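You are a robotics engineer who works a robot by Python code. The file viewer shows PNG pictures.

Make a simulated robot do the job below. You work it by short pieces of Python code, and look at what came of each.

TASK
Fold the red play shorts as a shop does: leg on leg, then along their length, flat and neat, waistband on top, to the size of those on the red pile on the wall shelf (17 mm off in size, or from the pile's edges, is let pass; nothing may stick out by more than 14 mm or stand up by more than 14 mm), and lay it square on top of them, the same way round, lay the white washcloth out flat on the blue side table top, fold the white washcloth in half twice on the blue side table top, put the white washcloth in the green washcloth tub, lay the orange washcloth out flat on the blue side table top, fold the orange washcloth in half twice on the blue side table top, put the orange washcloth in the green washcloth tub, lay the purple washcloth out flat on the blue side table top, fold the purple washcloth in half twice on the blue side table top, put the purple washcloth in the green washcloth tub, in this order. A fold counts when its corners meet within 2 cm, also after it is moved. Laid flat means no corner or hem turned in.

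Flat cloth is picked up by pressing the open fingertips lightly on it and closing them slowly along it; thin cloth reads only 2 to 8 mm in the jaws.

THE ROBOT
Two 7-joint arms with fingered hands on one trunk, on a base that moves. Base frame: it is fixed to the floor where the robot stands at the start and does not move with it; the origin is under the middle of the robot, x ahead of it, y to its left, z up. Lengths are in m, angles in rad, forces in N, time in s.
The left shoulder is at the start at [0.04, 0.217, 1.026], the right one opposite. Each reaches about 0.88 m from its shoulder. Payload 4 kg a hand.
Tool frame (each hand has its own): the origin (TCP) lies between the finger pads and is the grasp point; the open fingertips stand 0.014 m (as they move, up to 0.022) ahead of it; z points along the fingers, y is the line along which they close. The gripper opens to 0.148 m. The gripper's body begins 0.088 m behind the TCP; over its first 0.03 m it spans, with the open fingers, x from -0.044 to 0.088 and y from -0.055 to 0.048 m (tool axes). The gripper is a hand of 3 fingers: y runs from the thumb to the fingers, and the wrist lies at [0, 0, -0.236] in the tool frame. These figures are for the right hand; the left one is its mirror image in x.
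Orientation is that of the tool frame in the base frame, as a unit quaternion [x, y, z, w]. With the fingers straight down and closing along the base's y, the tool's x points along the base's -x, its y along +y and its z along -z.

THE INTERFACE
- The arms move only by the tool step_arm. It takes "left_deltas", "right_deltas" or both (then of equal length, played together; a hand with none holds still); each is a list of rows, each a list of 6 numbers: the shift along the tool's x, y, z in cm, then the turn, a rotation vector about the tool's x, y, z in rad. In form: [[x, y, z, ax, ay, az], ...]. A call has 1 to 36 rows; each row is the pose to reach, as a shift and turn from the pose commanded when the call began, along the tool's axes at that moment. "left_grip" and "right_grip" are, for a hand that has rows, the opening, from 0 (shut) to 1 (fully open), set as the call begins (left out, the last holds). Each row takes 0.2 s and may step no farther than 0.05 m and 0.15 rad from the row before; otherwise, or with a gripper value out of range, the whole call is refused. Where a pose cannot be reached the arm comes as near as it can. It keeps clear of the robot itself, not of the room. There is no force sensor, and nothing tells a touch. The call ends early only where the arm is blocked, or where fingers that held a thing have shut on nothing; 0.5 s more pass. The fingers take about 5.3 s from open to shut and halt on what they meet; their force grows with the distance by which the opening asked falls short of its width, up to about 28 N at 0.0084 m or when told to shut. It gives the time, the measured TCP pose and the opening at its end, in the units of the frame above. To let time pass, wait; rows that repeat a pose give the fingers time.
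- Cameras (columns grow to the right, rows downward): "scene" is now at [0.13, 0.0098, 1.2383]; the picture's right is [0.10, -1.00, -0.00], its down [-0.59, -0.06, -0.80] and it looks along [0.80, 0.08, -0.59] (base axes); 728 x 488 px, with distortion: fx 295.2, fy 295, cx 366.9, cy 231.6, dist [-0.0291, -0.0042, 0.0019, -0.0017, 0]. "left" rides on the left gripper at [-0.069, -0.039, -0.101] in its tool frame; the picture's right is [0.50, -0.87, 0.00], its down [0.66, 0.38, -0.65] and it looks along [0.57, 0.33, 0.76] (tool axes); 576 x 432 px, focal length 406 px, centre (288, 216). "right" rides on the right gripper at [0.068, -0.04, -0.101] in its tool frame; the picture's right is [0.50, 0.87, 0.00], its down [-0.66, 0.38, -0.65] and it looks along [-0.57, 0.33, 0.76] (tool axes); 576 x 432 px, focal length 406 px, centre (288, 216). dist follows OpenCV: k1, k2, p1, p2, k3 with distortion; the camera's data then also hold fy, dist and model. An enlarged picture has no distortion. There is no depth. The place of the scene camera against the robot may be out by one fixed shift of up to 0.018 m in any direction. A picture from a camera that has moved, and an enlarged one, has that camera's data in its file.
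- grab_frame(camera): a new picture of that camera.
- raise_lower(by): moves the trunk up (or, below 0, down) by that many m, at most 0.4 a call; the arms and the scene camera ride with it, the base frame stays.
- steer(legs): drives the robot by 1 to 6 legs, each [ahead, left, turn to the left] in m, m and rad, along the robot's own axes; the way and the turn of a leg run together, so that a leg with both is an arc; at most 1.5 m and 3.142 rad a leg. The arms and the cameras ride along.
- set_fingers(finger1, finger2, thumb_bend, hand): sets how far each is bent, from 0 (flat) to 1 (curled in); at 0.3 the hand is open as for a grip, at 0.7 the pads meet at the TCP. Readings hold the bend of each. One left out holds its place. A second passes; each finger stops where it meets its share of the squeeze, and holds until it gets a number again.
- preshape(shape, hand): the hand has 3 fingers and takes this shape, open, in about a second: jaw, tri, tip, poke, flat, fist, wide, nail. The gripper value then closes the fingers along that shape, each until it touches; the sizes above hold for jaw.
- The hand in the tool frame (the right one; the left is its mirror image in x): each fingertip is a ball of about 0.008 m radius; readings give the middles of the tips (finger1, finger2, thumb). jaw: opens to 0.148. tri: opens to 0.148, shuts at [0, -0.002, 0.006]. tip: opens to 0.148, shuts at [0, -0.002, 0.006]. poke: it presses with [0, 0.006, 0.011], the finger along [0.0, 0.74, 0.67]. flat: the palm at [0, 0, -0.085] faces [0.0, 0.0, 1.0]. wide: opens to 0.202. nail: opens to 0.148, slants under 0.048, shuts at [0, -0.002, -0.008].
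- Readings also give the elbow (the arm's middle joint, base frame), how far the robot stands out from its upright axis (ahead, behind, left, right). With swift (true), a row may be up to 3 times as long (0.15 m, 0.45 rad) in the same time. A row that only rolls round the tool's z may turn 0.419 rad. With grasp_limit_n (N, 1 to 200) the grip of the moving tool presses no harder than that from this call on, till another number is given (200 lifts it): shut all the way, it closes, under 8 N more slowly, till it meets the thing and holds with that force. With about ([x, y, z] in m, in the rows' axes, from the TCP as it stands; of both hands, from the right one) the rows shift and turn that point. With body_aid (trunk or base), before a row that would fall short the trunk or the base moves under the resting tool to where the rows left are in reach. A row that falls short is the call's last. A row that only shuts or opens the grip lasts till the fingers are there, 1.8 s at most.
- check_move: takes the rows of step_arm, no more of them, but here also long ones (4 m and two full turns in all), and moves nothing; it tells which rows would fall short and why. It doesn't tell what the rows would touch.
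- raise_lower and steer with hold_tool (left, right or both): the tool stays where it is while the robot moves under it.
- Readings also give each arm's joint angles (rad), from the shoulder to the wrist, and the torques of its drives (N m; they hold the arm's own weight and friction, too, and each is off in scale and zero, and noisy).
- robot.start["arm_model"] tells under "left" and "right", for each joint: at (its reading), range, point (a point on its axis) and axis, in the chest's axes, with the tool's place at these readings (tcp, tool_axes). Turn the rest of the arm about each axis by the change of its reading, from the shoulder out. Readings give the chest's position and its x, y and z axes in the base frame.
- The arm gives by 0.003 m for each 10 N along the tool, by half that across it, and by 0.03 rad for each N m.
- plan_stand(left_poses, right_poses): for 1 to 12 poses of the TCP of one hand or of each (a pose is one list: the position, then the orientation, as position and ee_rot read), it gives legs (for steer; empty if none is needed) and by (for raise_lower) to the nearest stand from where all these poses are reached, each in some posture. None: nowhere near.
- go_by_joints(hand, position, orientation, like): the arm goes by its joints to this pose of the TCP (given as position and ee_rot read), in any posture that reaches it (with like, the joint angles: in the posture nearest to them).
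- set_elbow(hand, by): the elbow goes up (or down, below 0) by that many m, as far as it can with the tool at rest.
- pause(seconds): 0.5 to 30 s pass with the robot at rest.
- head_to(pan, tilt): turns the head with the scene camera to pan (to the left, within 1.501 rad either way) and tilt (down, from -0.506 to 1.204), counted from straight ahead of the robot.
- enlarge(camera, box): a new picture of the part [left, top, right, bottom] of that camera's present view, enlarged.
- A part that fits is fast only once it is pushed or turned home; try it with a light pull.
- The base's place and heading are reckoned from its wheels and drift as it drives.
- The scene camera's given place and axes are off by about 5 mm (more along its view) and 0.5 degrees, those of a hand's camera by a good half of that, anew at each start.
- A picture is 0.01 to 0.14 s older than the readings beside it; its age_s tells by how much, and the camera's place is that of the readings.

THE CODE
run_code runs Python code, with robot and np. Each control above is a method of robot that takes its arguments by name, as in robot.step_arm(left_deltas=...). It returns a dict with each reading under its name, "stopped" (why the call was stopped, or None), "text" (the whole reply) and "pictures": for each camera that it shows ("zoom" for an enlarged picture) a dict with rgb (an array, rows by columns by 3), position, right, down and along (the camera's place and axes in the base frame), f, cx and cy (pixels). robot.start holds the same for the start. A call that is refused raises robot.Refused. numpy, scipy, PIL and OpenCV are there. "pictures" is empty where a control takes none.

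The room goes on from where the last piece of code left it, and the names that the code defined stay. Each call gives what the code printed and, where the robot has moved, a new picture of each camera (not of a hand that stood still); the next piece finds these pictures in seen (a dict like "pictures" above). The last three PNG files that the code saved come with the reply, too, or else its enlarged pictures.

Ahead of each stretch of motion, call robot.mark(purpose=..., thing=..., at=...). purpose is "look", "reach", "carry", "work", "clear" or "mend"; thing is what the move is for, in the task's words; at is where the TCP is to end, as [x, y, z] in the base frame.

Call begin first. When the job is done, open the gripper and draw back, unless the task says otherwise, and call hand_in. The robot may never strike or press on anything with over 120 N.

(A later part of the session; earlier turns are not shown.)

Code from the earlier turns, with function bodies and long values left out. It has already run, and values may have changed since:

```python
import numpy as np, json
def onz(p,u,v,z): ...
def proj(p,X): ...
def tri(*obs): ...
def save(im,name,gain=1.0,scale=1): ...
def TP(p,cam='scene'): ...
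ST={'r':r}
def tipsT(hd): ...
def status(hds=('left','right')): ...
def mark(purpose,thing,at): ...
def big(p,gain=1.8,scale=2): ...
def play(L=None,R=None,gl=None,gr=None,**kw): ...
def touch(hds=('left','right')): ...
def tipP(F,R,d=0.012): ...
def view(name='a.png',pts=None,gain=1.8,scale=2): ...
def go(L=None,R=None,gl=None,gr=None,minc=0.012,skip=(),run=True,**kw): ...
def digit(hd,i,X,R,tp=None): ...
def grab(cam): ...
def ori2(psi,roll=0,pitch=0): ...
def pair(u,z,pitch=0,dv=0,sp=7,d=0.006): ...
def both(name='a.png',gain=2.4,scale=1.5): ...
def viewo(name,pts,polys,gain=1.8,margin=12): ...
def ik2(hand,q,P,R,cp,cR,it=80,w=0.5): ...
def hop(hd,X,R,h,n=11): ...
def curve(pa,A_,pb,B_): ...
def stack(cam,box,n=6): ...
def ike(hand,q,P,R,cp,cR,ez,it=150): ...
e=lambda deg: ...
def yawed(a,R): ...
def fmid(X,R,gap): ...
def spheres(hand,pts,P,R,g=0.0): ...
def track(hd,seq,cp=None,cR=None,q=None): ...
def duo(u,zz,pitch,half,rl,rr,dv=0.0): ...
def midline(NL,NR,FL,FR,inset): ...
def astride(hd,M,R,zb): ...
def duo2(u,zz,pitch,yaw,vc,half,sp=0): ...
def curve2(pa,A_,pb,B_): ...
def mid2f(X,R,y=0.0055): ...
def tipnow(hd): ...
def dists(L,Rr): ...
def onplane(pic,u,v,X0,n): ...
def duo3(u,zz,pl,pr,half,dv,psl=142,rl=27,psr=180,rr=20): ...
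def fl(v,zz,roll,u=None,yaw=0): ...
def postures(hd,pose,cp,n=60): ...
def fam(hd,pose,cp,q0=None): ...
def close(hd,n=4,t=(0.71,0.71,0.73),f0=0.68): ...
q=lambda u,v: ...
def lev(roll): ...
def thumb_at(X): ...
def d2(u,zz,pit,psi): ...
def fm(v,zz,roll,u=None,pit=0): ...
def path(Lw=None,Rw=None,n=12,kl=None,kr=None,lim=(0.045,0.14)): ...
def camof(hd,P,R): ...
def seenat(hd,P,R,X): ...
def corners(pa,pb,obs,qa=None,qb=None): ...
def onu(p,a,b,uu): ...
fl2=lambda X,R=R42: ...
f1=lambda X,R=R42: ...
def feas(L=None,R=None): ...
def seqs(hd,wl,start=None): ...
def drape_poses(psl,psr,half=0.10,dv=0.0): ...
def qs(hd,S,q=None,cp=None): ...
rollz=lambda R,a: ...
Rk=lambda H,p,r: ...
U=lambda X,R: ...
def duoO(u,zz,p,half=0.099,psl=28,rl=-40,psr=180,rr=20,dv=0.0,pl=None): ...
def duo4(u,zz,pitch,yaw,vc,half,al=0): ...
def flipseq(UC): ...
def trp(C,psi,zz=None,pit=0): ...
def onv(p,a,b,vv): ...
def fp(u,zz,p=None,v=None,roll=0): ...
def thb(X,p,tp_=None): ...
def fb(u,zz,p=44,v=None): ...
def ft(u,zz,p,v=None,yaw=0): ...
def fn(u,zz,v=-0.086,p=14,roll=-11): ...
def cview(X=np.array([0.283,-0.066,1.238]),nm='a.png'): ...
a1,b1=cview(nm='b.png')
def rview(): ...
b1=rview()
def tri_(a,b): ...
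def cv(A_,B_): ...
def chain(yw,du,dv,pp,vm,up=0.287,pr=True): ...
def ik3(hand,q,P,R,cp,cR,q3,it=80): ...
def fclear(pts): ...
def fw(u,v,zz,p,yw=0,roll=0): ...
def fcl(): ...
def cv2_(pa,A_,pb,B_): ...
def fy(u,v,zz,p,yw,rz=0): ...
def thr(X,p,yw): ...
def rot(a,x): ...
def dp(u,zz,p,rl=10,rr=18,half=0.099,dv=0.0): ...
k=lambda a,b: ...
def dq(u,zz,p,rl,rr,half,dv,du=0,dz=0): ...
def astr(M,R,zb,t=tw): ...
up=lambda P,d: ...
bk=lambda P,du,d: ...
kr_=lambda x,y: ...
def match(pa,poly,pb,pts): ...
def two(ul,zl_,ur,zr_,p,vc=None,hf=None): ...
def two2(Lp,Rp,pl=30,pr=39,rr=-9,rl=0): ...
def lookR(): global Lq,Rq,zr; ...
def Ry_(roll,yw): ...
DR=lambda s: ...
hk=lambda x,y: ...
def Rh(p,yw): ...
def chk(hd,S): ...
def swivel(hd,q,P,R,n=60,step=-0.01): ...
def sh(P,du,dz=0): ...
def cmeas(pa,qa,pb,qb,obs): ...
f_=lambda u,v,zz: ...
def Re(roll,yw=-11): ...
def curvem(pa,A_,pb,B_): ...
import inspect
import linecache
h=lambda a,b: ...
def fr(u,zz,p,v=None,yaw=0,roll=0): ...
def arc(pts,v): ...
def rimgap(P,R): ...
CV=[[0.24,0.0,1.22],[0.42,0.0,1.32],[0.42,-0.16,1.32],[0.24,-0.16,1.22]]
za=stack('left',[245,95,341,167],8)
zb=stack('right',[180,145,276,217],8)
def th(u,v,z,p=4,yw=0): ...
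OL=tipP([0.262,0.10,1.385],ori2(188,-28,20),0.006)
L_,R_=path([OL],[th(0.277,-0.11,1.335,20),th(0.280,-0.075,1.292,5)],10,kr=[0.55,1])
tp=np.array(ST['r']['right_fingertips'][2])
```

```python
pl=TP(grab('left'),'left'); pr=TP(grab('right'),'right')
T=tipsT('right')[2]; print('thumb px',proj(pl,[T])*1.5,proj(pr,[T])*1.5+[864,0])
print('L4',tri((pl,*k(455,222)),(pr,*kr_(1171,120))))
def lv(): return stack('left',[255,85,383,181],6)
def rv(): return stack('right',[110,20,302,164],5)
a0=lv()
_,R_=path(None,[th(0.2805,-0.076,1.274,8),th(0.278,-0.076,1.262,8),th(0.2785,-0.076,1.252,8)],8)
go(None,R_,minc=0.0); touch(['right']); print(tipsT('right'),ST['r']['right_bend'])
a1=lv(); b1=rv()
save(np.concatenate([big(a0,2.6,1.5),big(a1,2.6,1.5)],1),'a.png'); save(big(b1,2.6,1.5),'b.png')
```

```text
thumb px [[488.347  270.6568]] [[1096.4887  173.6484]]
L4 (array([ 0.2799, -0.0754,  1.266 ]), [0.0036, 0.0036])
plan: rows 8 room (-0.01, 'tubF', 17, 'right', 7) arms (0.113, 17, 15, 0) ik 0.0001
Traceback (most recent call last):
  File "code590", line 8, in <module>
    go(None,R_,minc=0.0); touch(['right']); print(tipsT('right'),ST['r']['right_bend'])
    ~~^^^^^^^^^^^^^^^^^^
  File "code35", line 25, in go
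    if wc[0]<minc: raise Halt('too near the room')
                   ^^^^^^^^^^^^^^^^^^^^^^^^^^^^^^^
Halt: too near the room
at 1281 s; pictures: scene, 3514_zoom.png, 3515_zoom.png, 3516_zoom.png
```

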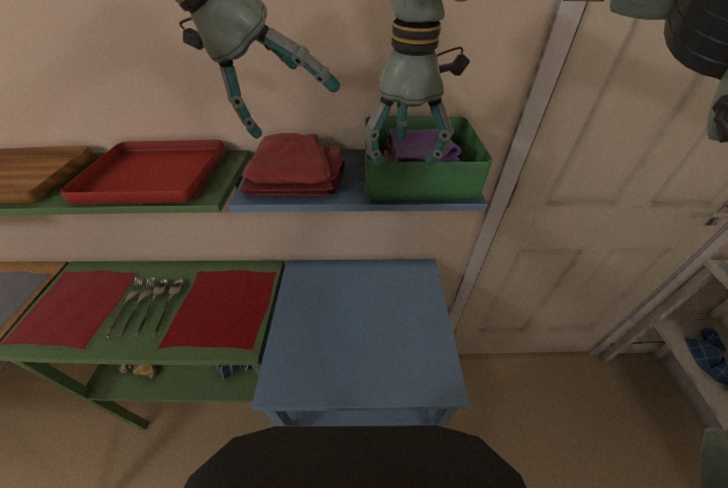

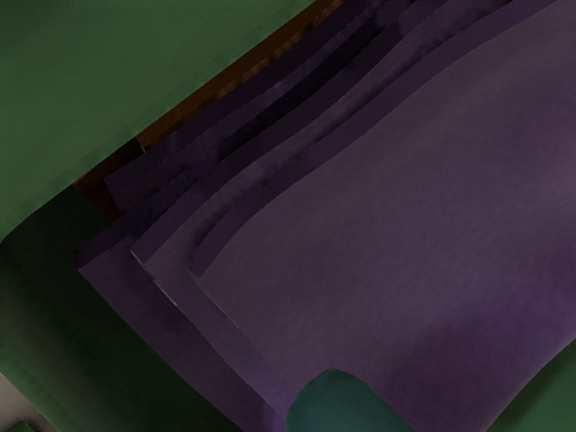

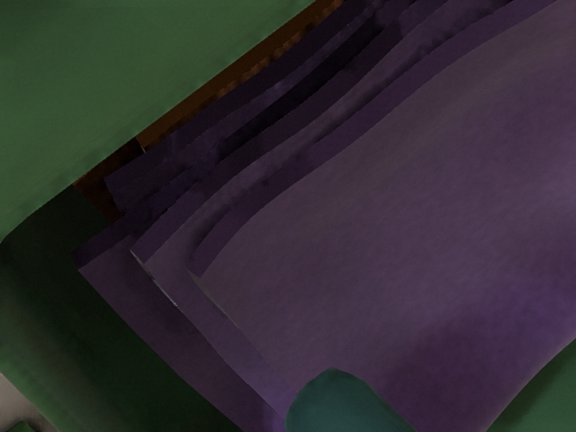

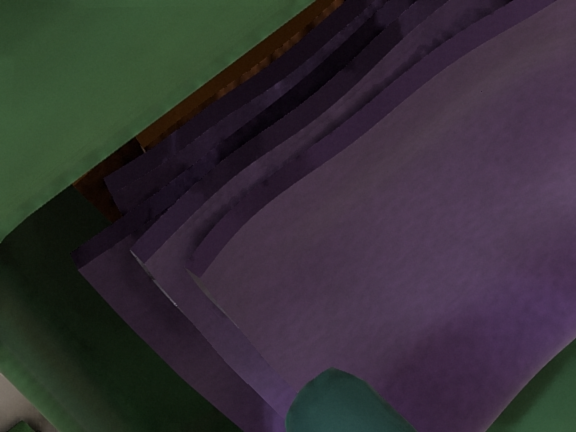

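```python
Xs=[onz(pr,*kr_(1171,120),z) for z in(1.262,1.264,1.266)]; print(np.round(Xs,4))
UC,VC=Xs[1][0],Xs[1][1]
_,R_=path(None,[th(UC+0.0005,VC-0.003,1.274,8),th(UC-0.002,VC-0.003,1.262,8),th(UC-0.0015,VC-0.003,1.252,8)],8)
F=np.array(ST['r']['right_fingertips'])
print(np.round([ (R_[-1][0]+R_[-1][1]@f) for f in F],4))
assert max((s[0]+s[1]@f)[0] for s in R_ for f in F[:2])<0.22
go(None,R_,minc=0.0,skip=('top','tubF')); touch(['right']); print(tipsT('right'),ST['r']['right_bend'])
a1=lv(); b1=rv()
save(np.concatenate([big(a0,2.6,1.5),big(a1,2.6,1.5)],1),'a.png'); save(big(b1,2.6,1.5),'b.png')
```

```text
[[ 0.2766 -0.0737  1.262 ]
 [ 0.2765 -0.0746  1.264 ]
 [ 0.2764 -0.0755  1.266 ]]
[[ 0.2038 -0.119   1.2429]
 [ 0.2045 -0.0361  1.2421]
 [ 0.275  -0.0776  1.252 ]]
plan: rows 8 room (0.037, 'tubL', 16, 'right', 7) arms (0.113, 17, 15, 0) ik 0.0001
  right zc 1.2514 err [ 1.9 -0.3 -0.5] rot [-0.004  0.004  0.006] tips z [1.2427 1.2415 1.2513] gap 0.079 tq [21.19, 1.39, 6.43, -4.88, -0.2]
[[ 0.2059 -0.1194  1.2427]
 [ 0.2061 -0.0365  1.2415]
 [ 0.2769 -0.0776  1.2513]] [0.49, 0.49, 0.49]
at 1283 s; pictures: scene, right, a.png, b.png
```

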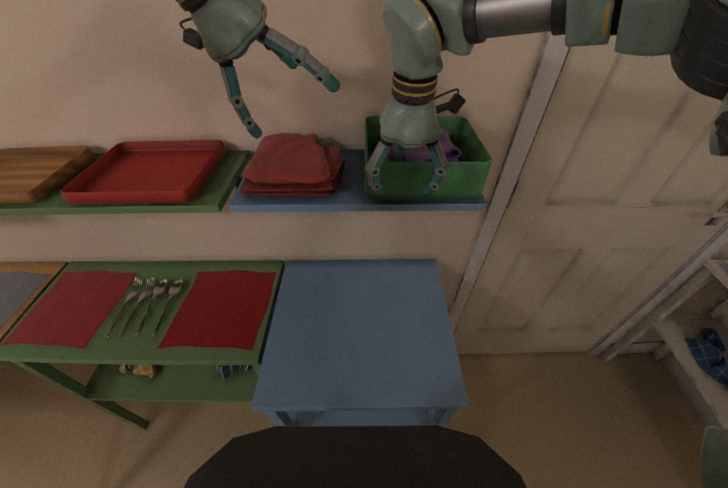

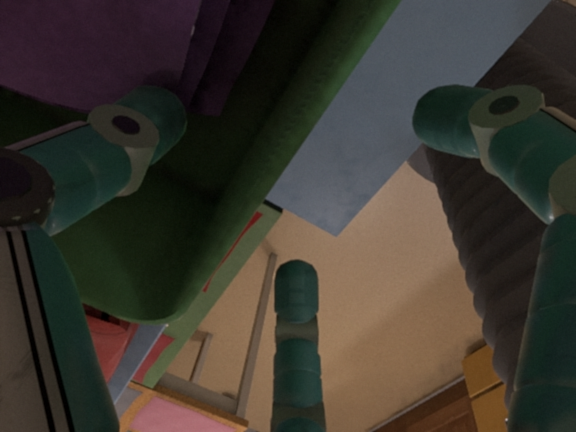

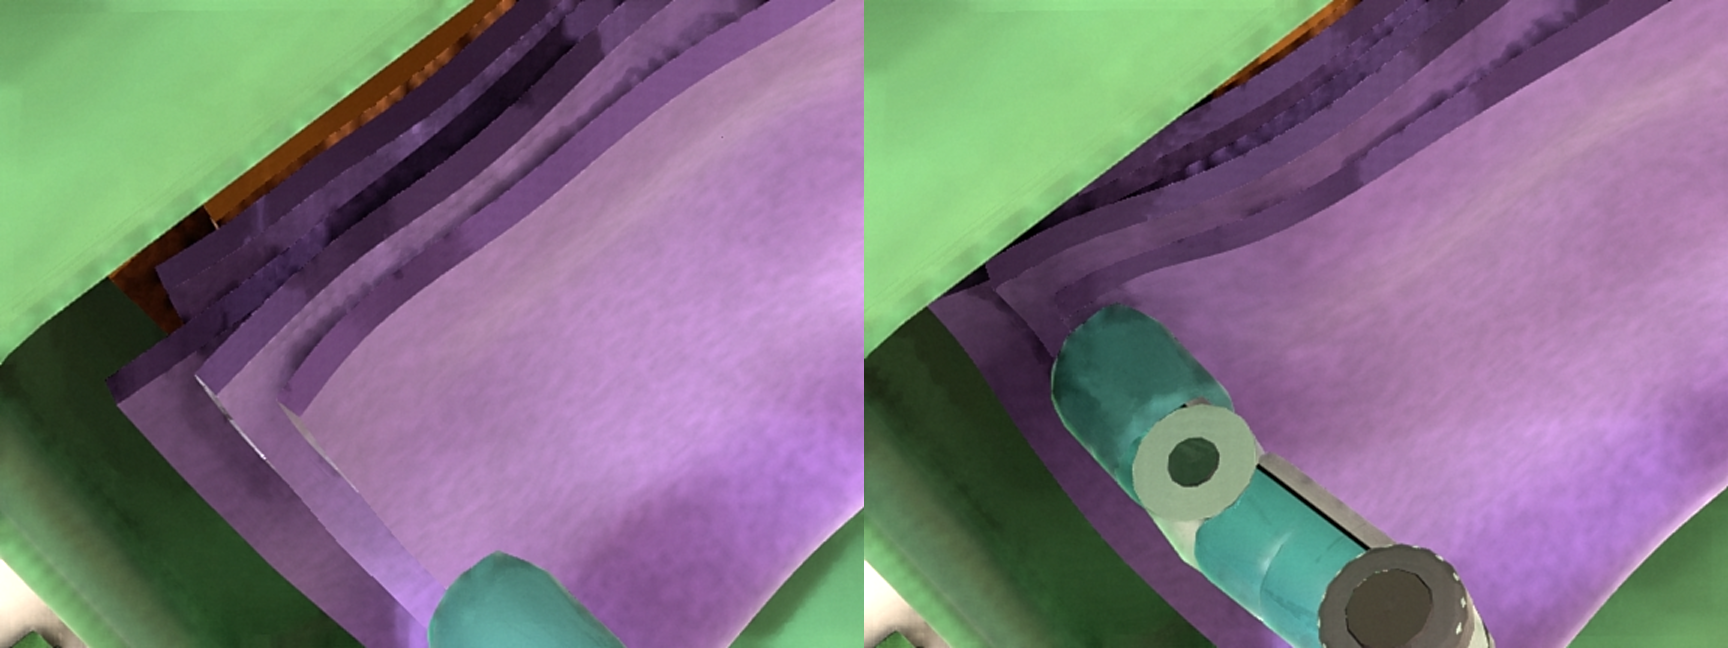

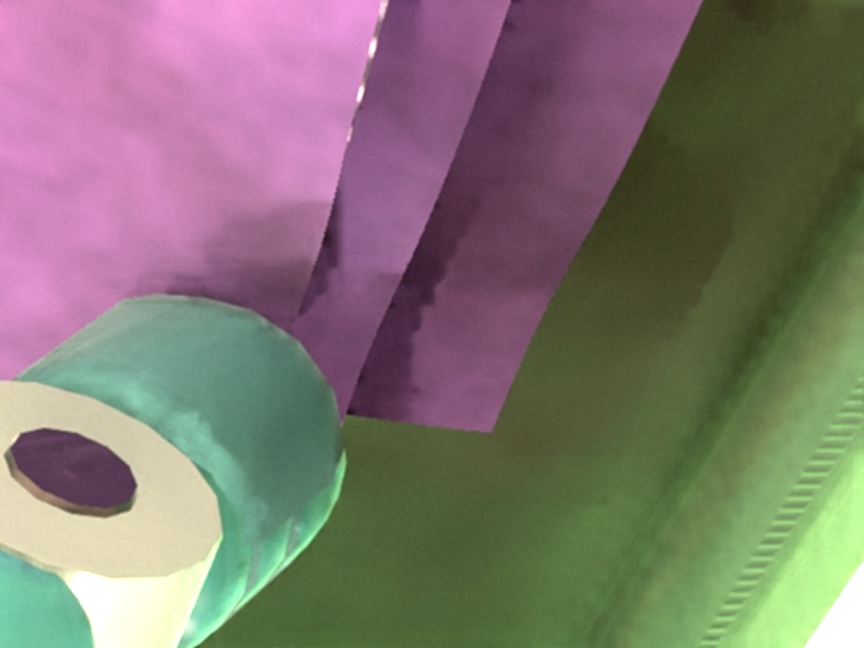

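```python
_,R_=path(None,[th(UC-0.0005,VC-0.003,1.243,8)],4)
go(None,R_,minc=0.0,skip=('top','tubF')); touch(['right']); print(tipsT('right'),ST['r']['right_bend'],ST['r']['right_fingertips'][2])
a2=lv(); b2=rv()
save(np.concatenate([big(a2,2.6,1.5),big(b2,2.6,1.5)],1),'a.png')
ps=view('b.png',CV,2.2)
```

```text
plan: rows 4 room (0.033, 'tubL', 16, 'right', 3) arms (0.122, 17, 15, 0) ik 0.0001
  right zc 1.2424 err [ 1.3 -0.3 -0.1] rot [-0.004  0.004  0.006] tips z [1.2341 1.2329 1.2427] gap 0.0792 tq [20.69, 0.79, 6.54, -4.97, -0.25]
[[ 0.2063 -0.1195  1.2341]
 [ 0.2065 -0.0366  1.2329]
 [ 0.2773 -0.0776  1.2427]] [0.49, 0.49, 0.49] [0.0003, -0.0479, 0.0061]
at 1284 s; pictures: scene, right, a.png, b.png
```

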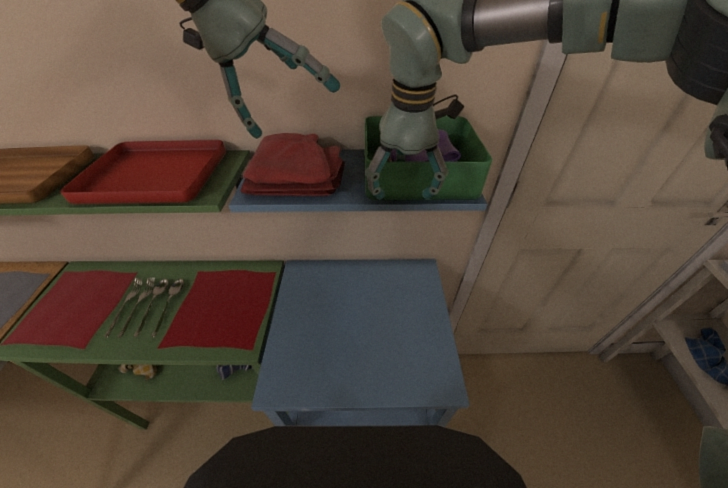

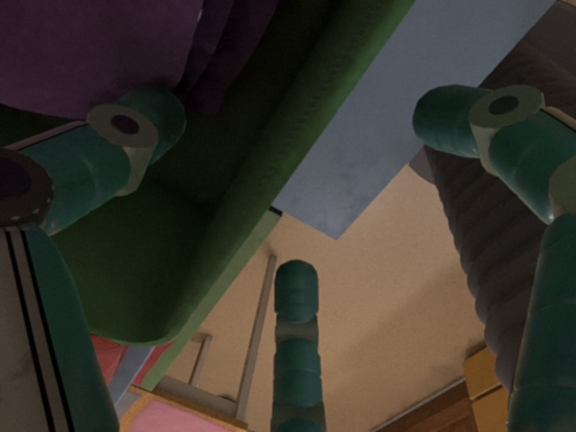

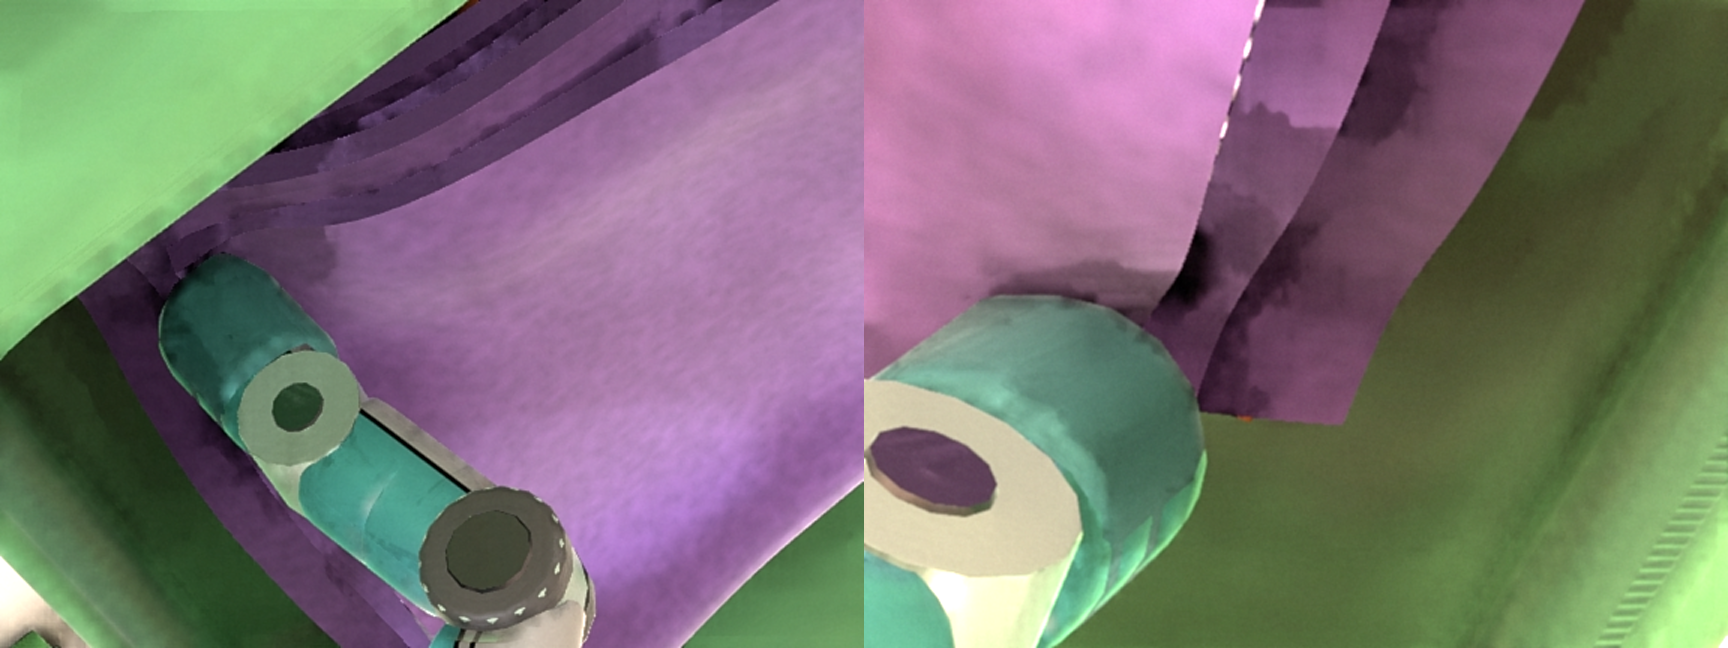

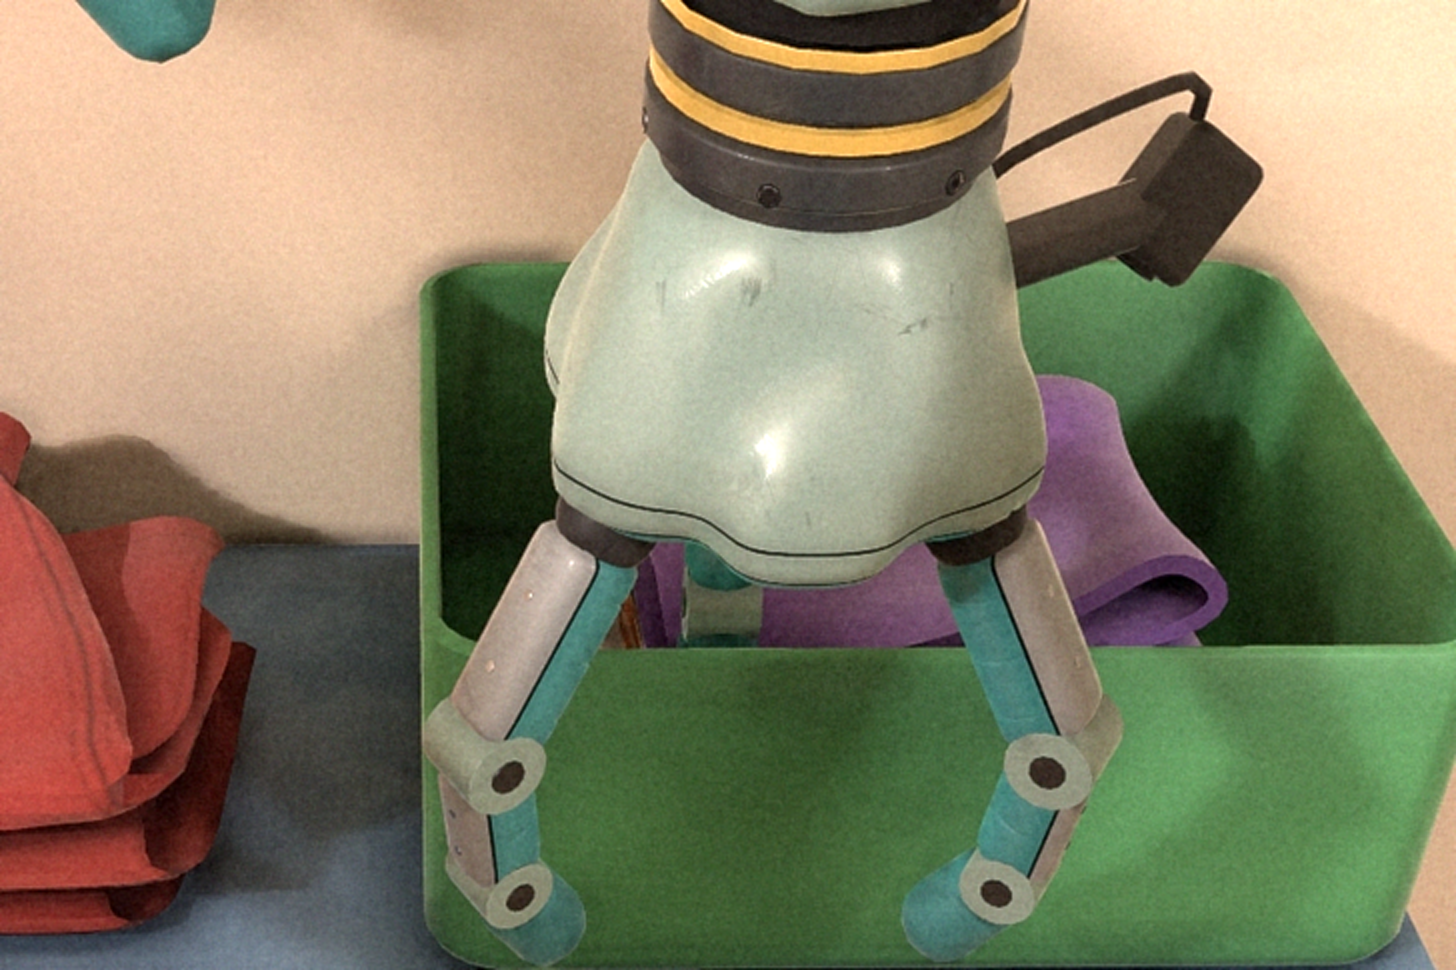

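```python
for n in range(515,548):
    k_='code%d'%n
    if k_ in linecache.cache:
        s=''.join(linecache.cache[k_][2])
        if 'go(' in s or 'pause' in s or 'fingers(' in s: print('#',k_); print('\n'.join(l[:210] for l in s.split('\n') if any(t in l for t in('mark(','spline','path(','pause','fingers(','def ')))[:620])
print([np.round(onv(a2,*k(*x),-0.072),4).tolist() for x in[(185,250),(260,218),(330,212),(400,195),(480,158),(600,85),(750,3)]])
print([np.round(onv(a0,*k(*x),-0.072),4).tolist() for x in[(293,405),(350,335),(450,255),(560,175),(680,80),(800,5)]])
```

```text
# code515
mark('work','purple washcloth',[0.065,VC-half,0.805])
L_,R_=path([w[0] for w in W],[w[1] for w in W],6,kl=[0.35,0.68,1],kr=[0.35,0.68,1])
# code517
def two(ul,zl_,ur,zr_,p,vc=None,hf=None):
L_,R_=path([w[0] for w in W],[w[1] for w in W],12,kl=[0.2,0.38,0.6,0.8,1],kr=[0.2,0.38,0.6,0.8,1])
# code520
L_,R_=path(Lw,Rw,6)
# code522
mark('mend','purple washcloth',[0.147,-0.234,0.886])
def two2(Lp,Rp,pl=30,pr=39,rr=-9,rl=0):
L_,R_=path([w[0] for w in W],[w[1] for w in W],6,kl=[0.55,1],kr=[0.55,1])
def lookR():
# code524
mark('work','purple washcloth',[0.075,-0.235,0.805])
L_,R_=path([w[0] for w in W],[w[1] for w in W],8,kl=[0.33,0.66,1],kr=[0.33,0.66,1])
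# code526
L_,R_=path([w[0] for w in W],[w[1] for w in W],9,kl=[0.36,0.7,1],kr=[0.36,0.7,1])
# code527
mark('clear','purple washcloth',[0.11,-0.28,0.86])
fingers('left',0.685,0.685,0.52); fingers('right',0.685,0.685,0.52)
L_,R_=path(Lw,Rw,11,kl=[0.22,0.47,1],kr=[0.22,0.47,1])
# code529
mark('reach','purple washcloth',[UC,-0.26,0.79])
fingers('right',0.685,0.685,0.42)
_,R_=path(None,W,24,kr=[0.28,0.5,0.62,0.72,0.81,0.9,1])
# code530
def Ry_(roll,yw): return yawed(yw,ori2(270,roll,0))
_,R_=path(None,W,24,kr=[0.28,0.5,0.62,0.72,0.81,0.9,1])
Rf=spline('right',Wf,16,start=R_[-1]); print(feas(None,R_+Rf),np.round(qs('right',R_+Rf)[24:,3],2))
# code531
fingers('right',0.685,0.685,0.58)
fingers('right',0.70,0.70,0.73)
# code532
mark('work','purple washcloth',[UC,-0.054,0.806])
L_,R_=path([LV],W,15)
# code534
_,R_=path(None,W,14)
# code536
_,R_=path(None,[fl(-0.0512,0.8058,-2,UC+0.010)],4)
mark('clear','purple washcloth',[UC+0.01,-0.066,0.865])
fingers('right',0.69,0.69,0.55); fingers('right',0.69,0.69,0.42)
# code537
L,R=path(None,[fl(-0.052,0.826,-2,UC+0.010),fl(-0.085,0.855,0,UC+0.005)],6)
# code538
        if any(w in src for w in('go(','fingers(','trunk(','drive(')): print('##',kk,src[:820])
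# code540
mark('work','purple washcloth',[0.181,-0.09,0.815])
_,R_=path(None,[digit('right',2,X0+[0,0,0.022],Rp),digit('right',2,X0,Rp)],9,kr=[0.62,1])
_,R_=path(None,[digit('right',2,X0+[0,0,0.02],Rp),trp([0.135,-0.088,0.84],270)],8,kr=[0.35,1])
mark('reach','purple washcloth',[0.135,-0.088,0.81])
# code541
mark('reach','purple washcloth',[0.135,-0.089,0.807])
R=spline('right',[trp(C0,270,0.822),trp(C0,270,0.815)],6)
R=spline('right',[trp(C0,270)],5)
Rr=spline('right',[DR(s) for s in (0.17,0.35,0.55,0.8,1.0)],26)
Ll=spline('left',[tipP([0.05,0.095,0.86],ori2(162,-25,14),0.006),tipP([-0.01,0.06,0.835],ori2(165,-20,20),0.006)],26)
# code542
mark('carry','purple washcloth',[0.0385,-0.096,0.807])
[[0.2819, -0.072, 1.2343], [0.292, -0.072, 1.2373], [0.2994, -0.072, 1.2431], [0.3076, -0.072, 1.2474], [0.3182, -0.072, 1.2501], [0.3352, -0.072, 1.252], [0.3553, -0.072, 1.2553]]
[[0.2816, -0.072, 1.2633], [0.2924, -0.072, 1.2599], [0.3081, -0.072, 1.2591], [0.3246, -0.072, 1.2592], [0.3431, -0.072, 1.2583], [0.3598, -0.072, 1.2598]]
at 1284 s; pictures: none, as the robot has not moved
```

```python
_,R_=path(None,[th(UC+0.0005,VC-0.003,1.236,8)],4); R_+=[R_[-1]]*3
go(None,R_,minc=0.0,skip=('top','tubF')); touch(['right']); print(tipsT('right'),ST['r']['right_bend'],ST['r']['right_fingertips'][2])
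a3=lv(); b3=rv()
save(np.concatenate([big(a3,2.6,1.5),big(b3,3.2,1.5)],1),'a.png')
```

```text
plan: rows 7 room (0.03, 'tubL', 16, 'right', 3) arms (0.122, 16, 12, 2) ik 0.0001
  right zc 1.2354 err [ 1.4  0.  -0.2] rot [-0.004  0.001  0.003] tips z [1.2269 1.2258 1.2358] gap 0.0794 tq [20.14, 0.87, 5.5, -4.78, -0.24]
[[ 0.2073 -0.1191  1.2269]
 [ 0.2077 -0.0362  1.2258]
 [ 0.2784 -0.0774  1.2358]] [0.49, 0.49, 0.48] [0.0003, -0.0479, 0.0061]
at 1286 s; pictures: scene, right, a.png
```

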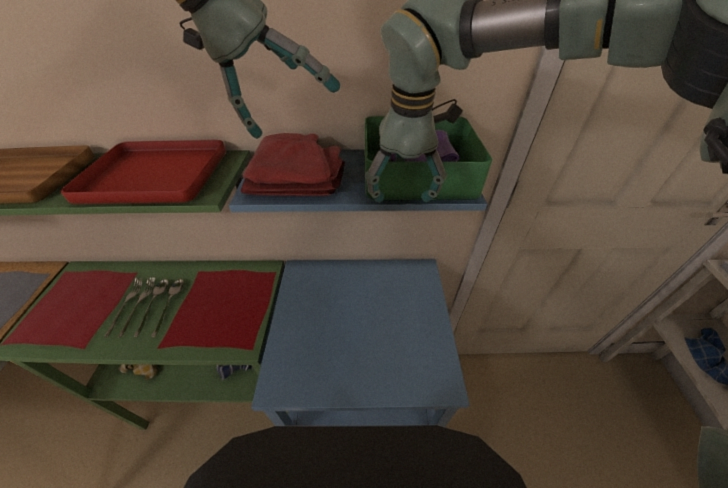

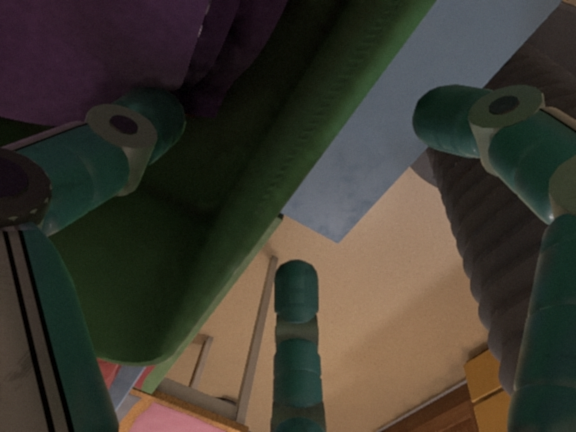

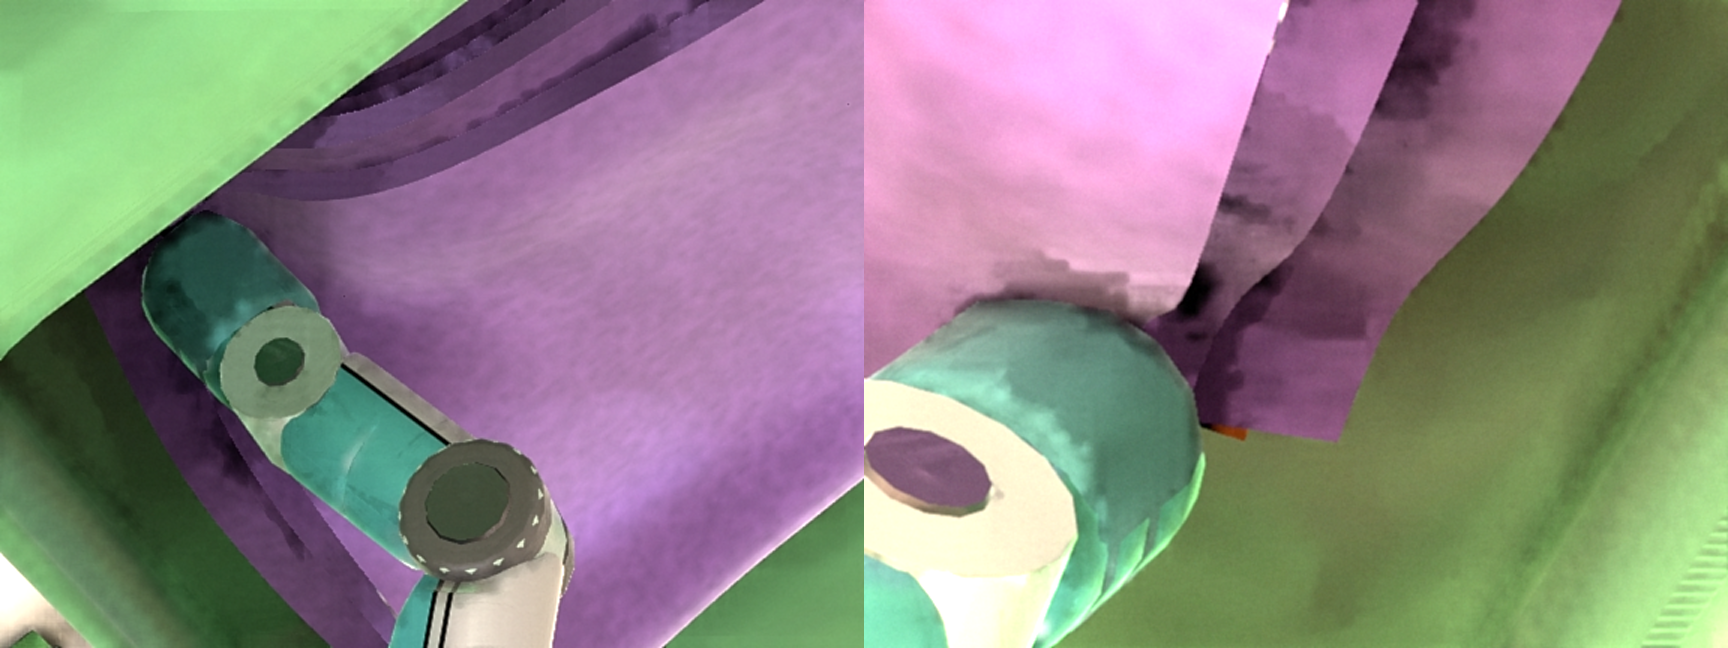

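```python
mark('clear','purple washcloth',[0.225,-0.078,1.305])
_,R_=path(None,[th(UC-0.0005,VC-0.003,1.245,8),th(UC-0.002,VC-0.003,1.262,8),th(UC-0.002,VC-0.003,1.30,12)],9)
go(None,R_,minc=0.0,skip=('top','tubF')); touch(['right'])
a4=lv()
pr=TP(grab('right'),'right'); c=proj(pr,[[0.27,-0.07,1.25]])[0]; print(c)
zb=stack('right',[c[0]-64,c[1]-48,c[0]+64,c[1]+48],6)
pl=TP(grab('left'),'left'); c=proj(pl,[[0.275,-0.07,1.245]])[0]
za=stack('left',[c[0]-48,c[1]-36,c[0]+48,c[1]+36],8)
save(np.concatenate([big(a0,2.6,1.5),big(a4,2.6,1.5)],1),'a.png')
save(np.concatenate([big(za,3.0,1.5),big(zb,2.6,1.5)],1),'c.png')
ps=view('b.png',CV,2.2)
```

```text
plan: rows 9 room (0.031, 'tubL', 16, 'right', 0) arms (0.119, 17, 15, 4) ik 0.0001
  right zc 1.2960 err [ 1.9 -0.3 -1. ] rot [-0.008  0.005  0.002] tips z [1.2854 1.284  1.299 ] gap 0.0799 tq [20.68, 0.43, 6.8, -5.54, -0.03]
[216.6559  95.5845]
at 1288 s; pictures: scene, right, a.png, c.png, b.png
```

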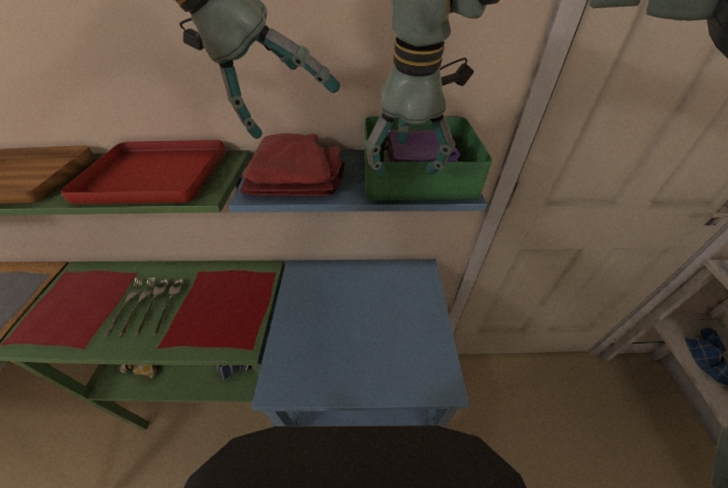

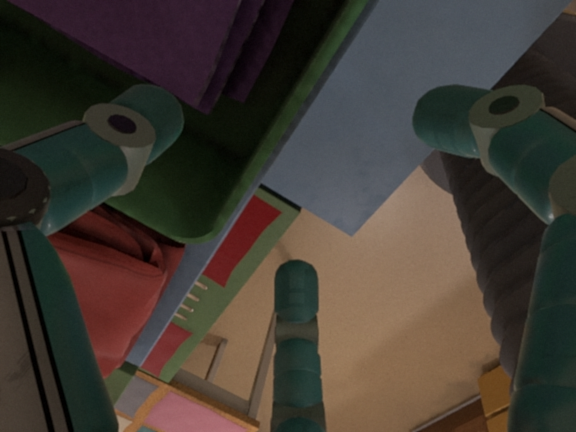

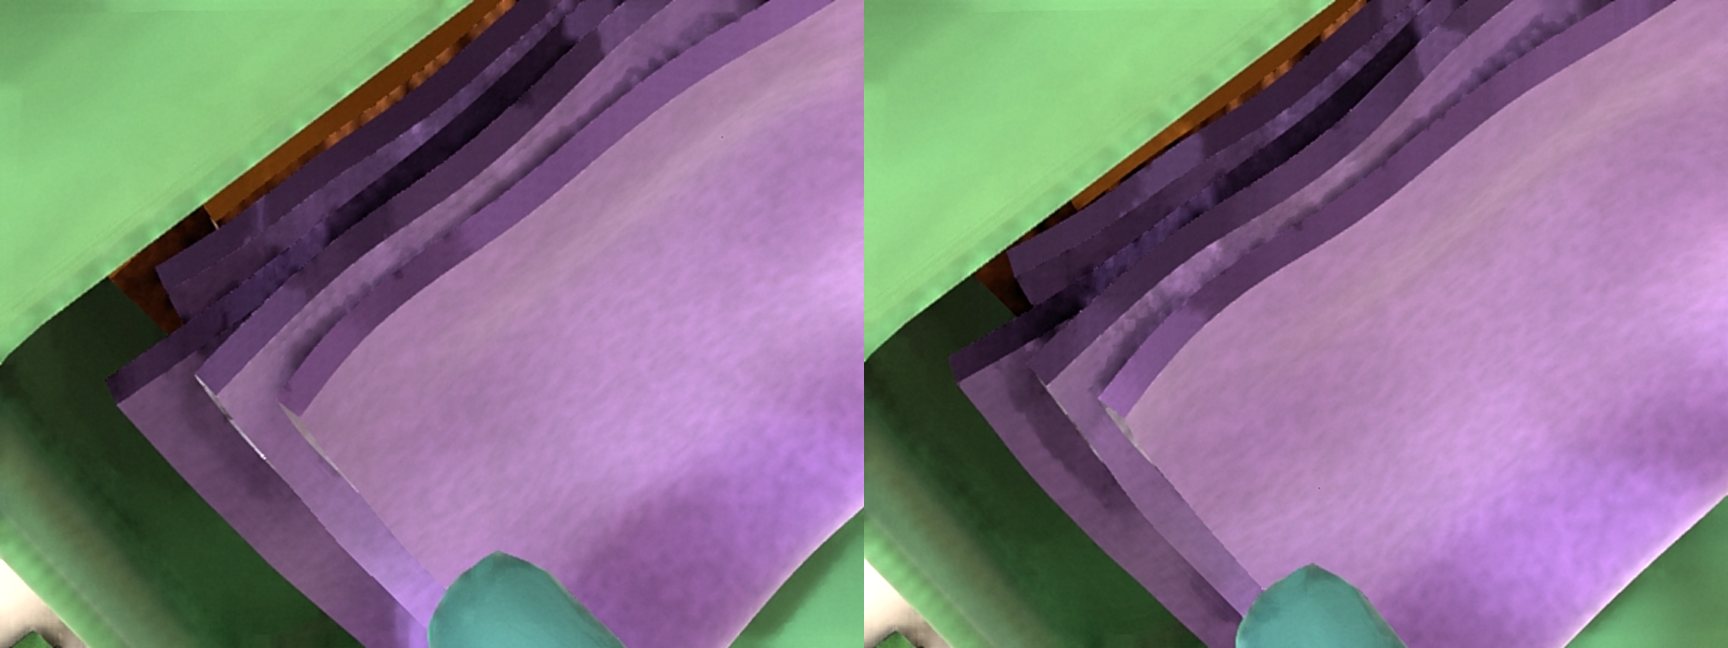

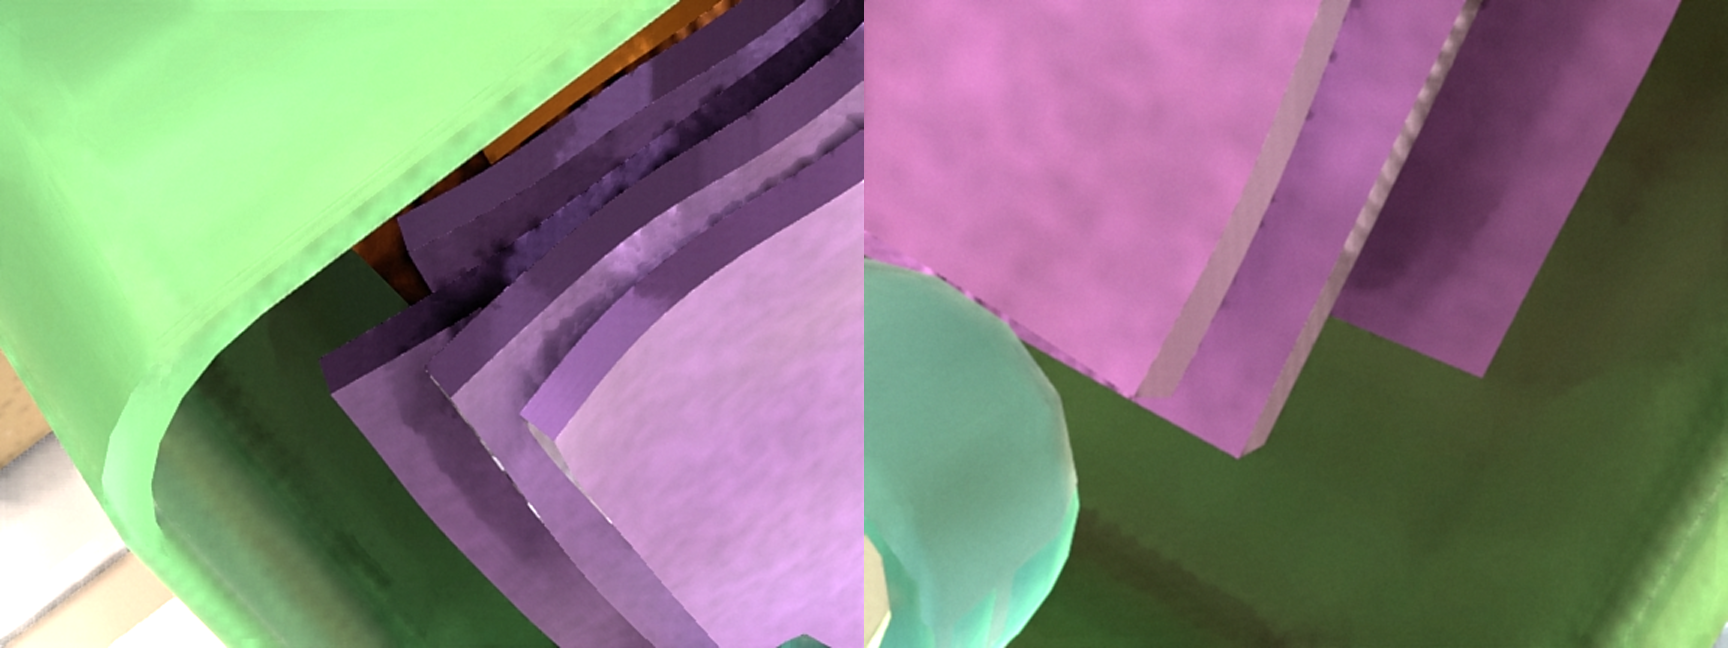

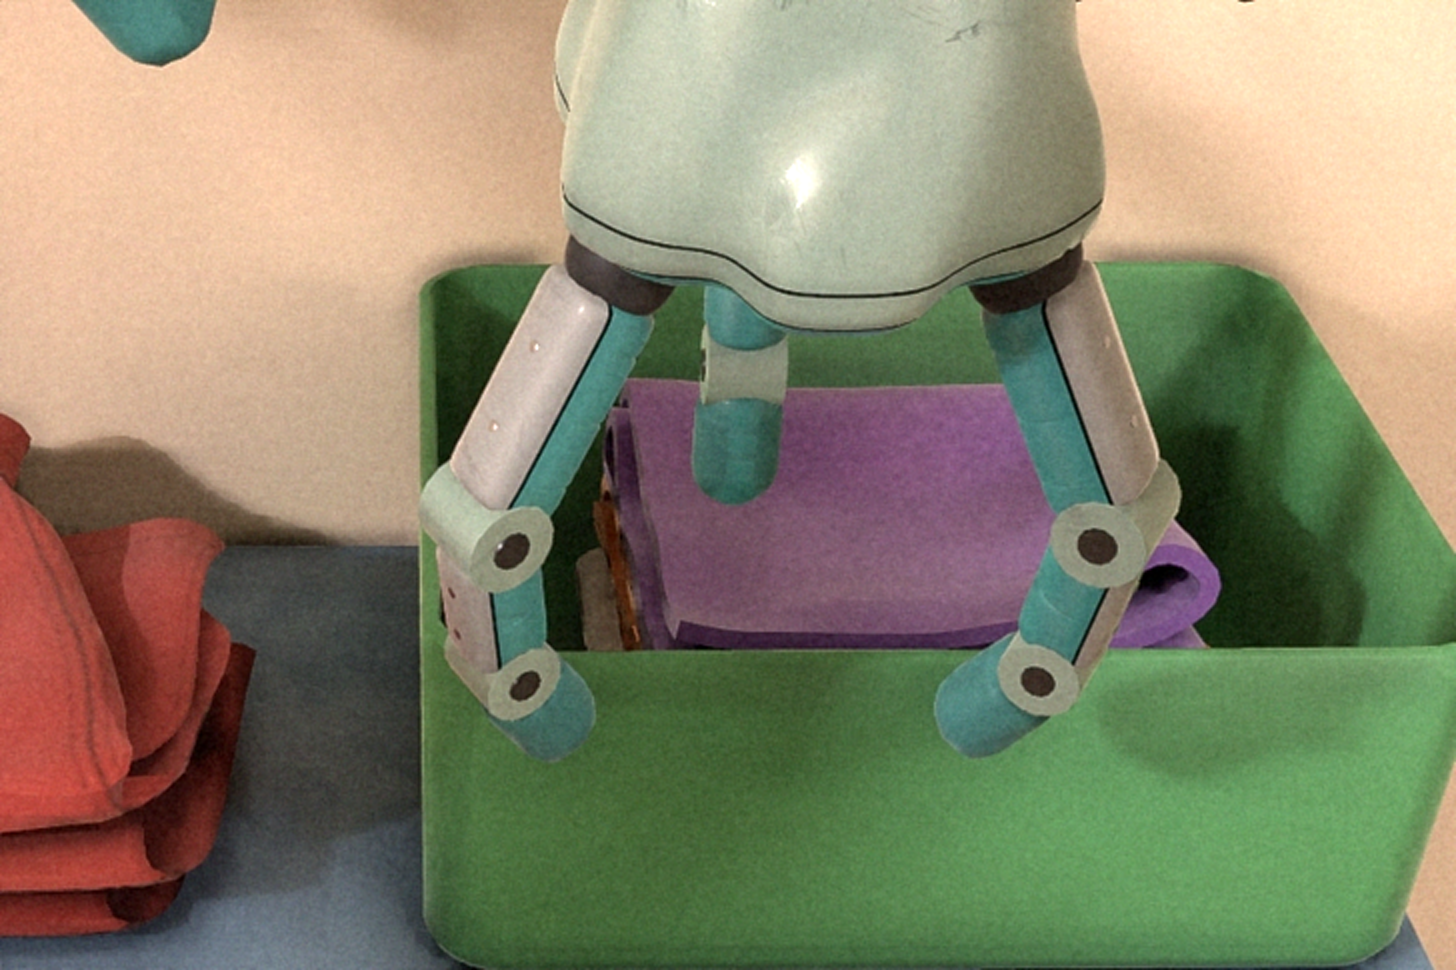

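```python
C2=cmeas(za,k,zb,kr_,{2:((331,394),(1482,377)),3:((453,399),(1239,457)),4:((556,442),(1136,395))})
for v_ in(-0.066,-0.068):
    X1=onv(za,*k(410,248),v_); print('L1 top',np.round(X1,4),{i:round(float(1000*np.linalg.norm(X1-C2[i])),1) for i in C2})
print([np.round(onv(a4,*k(x[0]-864,x[1]),-0.072),4).tolist() for x in[(1115,410),(1180,330),(1240,283),(1330,225),(1420,165),(1540,80),(1660,5)]])
```

```text
2 [ 0.2613 -0.0706  1.2433] [0.0015, 0.0015]
3 [ 0.2706 -0.0641  1.2567] [0.0015, 0.0015]
4 [ 0.276  -0.0682  1.2644] [0.0016, 0.0016]
{'2-3': (11.3, 17.6), '2-4': (14.9, 25.8), '3-4': (6.8, 10.3)}
L1 top [ 0.277  -0.066   1.2386] {2: 17.0, 3: 19.3, 4: 25.9}
L1 top [ 0.277  -0.068   1.2371] {2: 17.1, 3: 21.0, 4: 27.3}
[[0.2771, -0.072, 1.26], [0.2895, -0.072, 1.2561], [0.2989, -0.072, 1.2557], [0.312, -0.072, 1.2567], [0.3252, -0.072, 1.2574], [0.3429, -0.072, 1.2578], [0.3596, -0.072, 1.2593]]
at 1288 s; pictures: none, as the robot has not moved
```

```python
OL=tipP([0.250,-0.030,1.325],ori2(187,-14,24),0.006)
print([seenat('left',*OL,np.array(X))[1].tolist() for X in[(0.272,-0.065,1.20),(0.272,-0.068,1.26)]],seenat('left',*OL,np.array([0.3,-0.1,1.2]))[0])
OR=tipP([0.15,-0.27,1.335],ori2(178,8,22),0.006)
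mark('clear','purple washcloth',OR[0])
L_,R_=path([tipP([0.260,0.085,1.380],ori2(188,-26,20),0.006),OL],[th(0.268,-0.11,1.335,16),tipP([0.185,-0.20,1.337],ori2(179,5,20),0.006),OR],16,kl=[0.35,1],kr=[0.25,0.6,1])
FO=np.array([[0.0717,0.0408,0.005],[-0.0711,0.0412,0.007],[0,-0.0816,0.0055]])
tl=np.array([[s[0]+s[1]@(f*[-1,1,1]) for f in FO] for s in L_]); tr=np.array([[s[0]+s[1]@f for f in FO] for s in R_])
print('tips apart',np.round([min(np.linalg.norm(a-b) for a in A_ for b in B_) for A_,B_ in zip(tl,tr)],3)); print(np.round(tl[-1],3)); print(np.round(tr[:5,:,[0,2]],3).tolist())
go(L_,R_,run=False,skip=('top','tubF'))
```

```text
[[242.0, 81.0], [291.0, 133.0]] [0.244 0.067 1.416]
tips apart [0.134 0.128 0.122 0.118 0.118 0.122 0.129 0.137 0.144 0.146 0.147 0.147 0.145 0.143 0.14  0.14 ]
[[ 0.211  0.034  1.291]
 [ 0.214 -0.104  1.328]
 [ 0.325 -0.02   1.356]]
[[[0.188, 1.285], [0.188, 1.283], [0.307, 1.311]], [[0.187, 1.293], [0.187, 1.291], [0.306, 1.32]], [[0.186, 1.302], [0.186, 1.3], [0.304, 1.332]], [[0.184, 1.309], [0.184, 1.307], [0.302, 1.341]], [[0.181, 1.313], [0.181, 1.312], [0.298, 1.348]]]
plan: rows 16 room (0.044, 'tubL', 17, 'left', 15) arms (0.121, 17, 15, 0) ik 0.0002
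at 1288 s; pictures: scene
```

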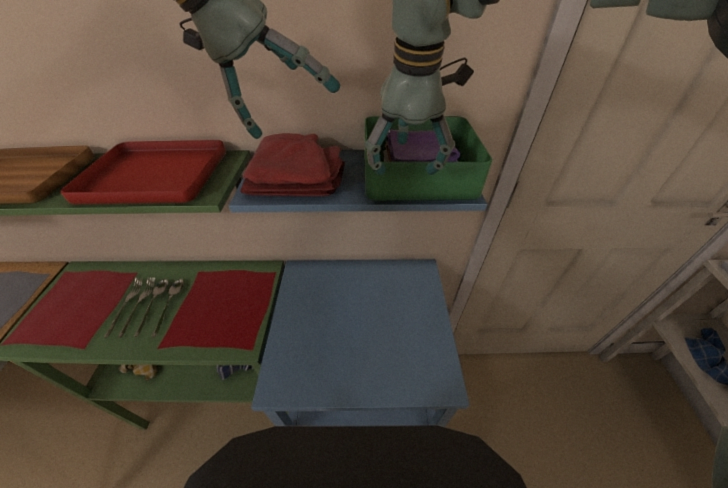

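```python
go(L_,R_,gr=0.148,skip=('top','tubF')); status()
pl=TP(grab('left'),'left'); c=proj(pl,[[0.275,-0.066,1.228]])[0]; print(c)
zc=stack('left',[c[0]-64,c[1]-56,c[0]+80,c[1]+52],10); save(big(zc,4.5,2),'a.png')
both('c.png',2.0)
ps=view('b.png',[[0.2,0.26,1.18],[0.45,0.26,1.32],[0.45,-0.28,1.32],[0.2,-0.28,1.18]],1.7)
```

```text
plan: rows 16 room (0.044, 'tubL', 17, 'left', 15) arms (0.121, 17, 15, 0) ik 0.0002
left tcp [ 0.2482 -0.0296  1.3301] err mm [ 0.6 -1.  -0.2] rot 0.004 gap 0.1478 bend [0.3, 0.3, 0.3] 
   q [2.248, 0.213, -1.95, 1.45, -1.508, 1.26, 0.874] elb [-0.002  0.262  1.549] (0.043, 'tubF', 17)
right tcp [ 0.149  -0.2711  1.3402] err mm [ 1.2 -0.3 -0.3] rot 0.005 gap 0.1476 bend [0.3, 0.3, 0.3] 
   q [2.564, 0.904, -2.161, 1.908, -1.599, 1.511, 0.429] elb [-0.146 -0.492  1.526] (0.107, 'tubR', 17)
arms 0.199 t 1292.6 chest z 1.3289 robot [-0.3381 -0.0004 -0.003 ] stopped None
[259.364   93.9655]
at 1293 s; pictures: scene, right, left, a.png, c.png, b.png
```

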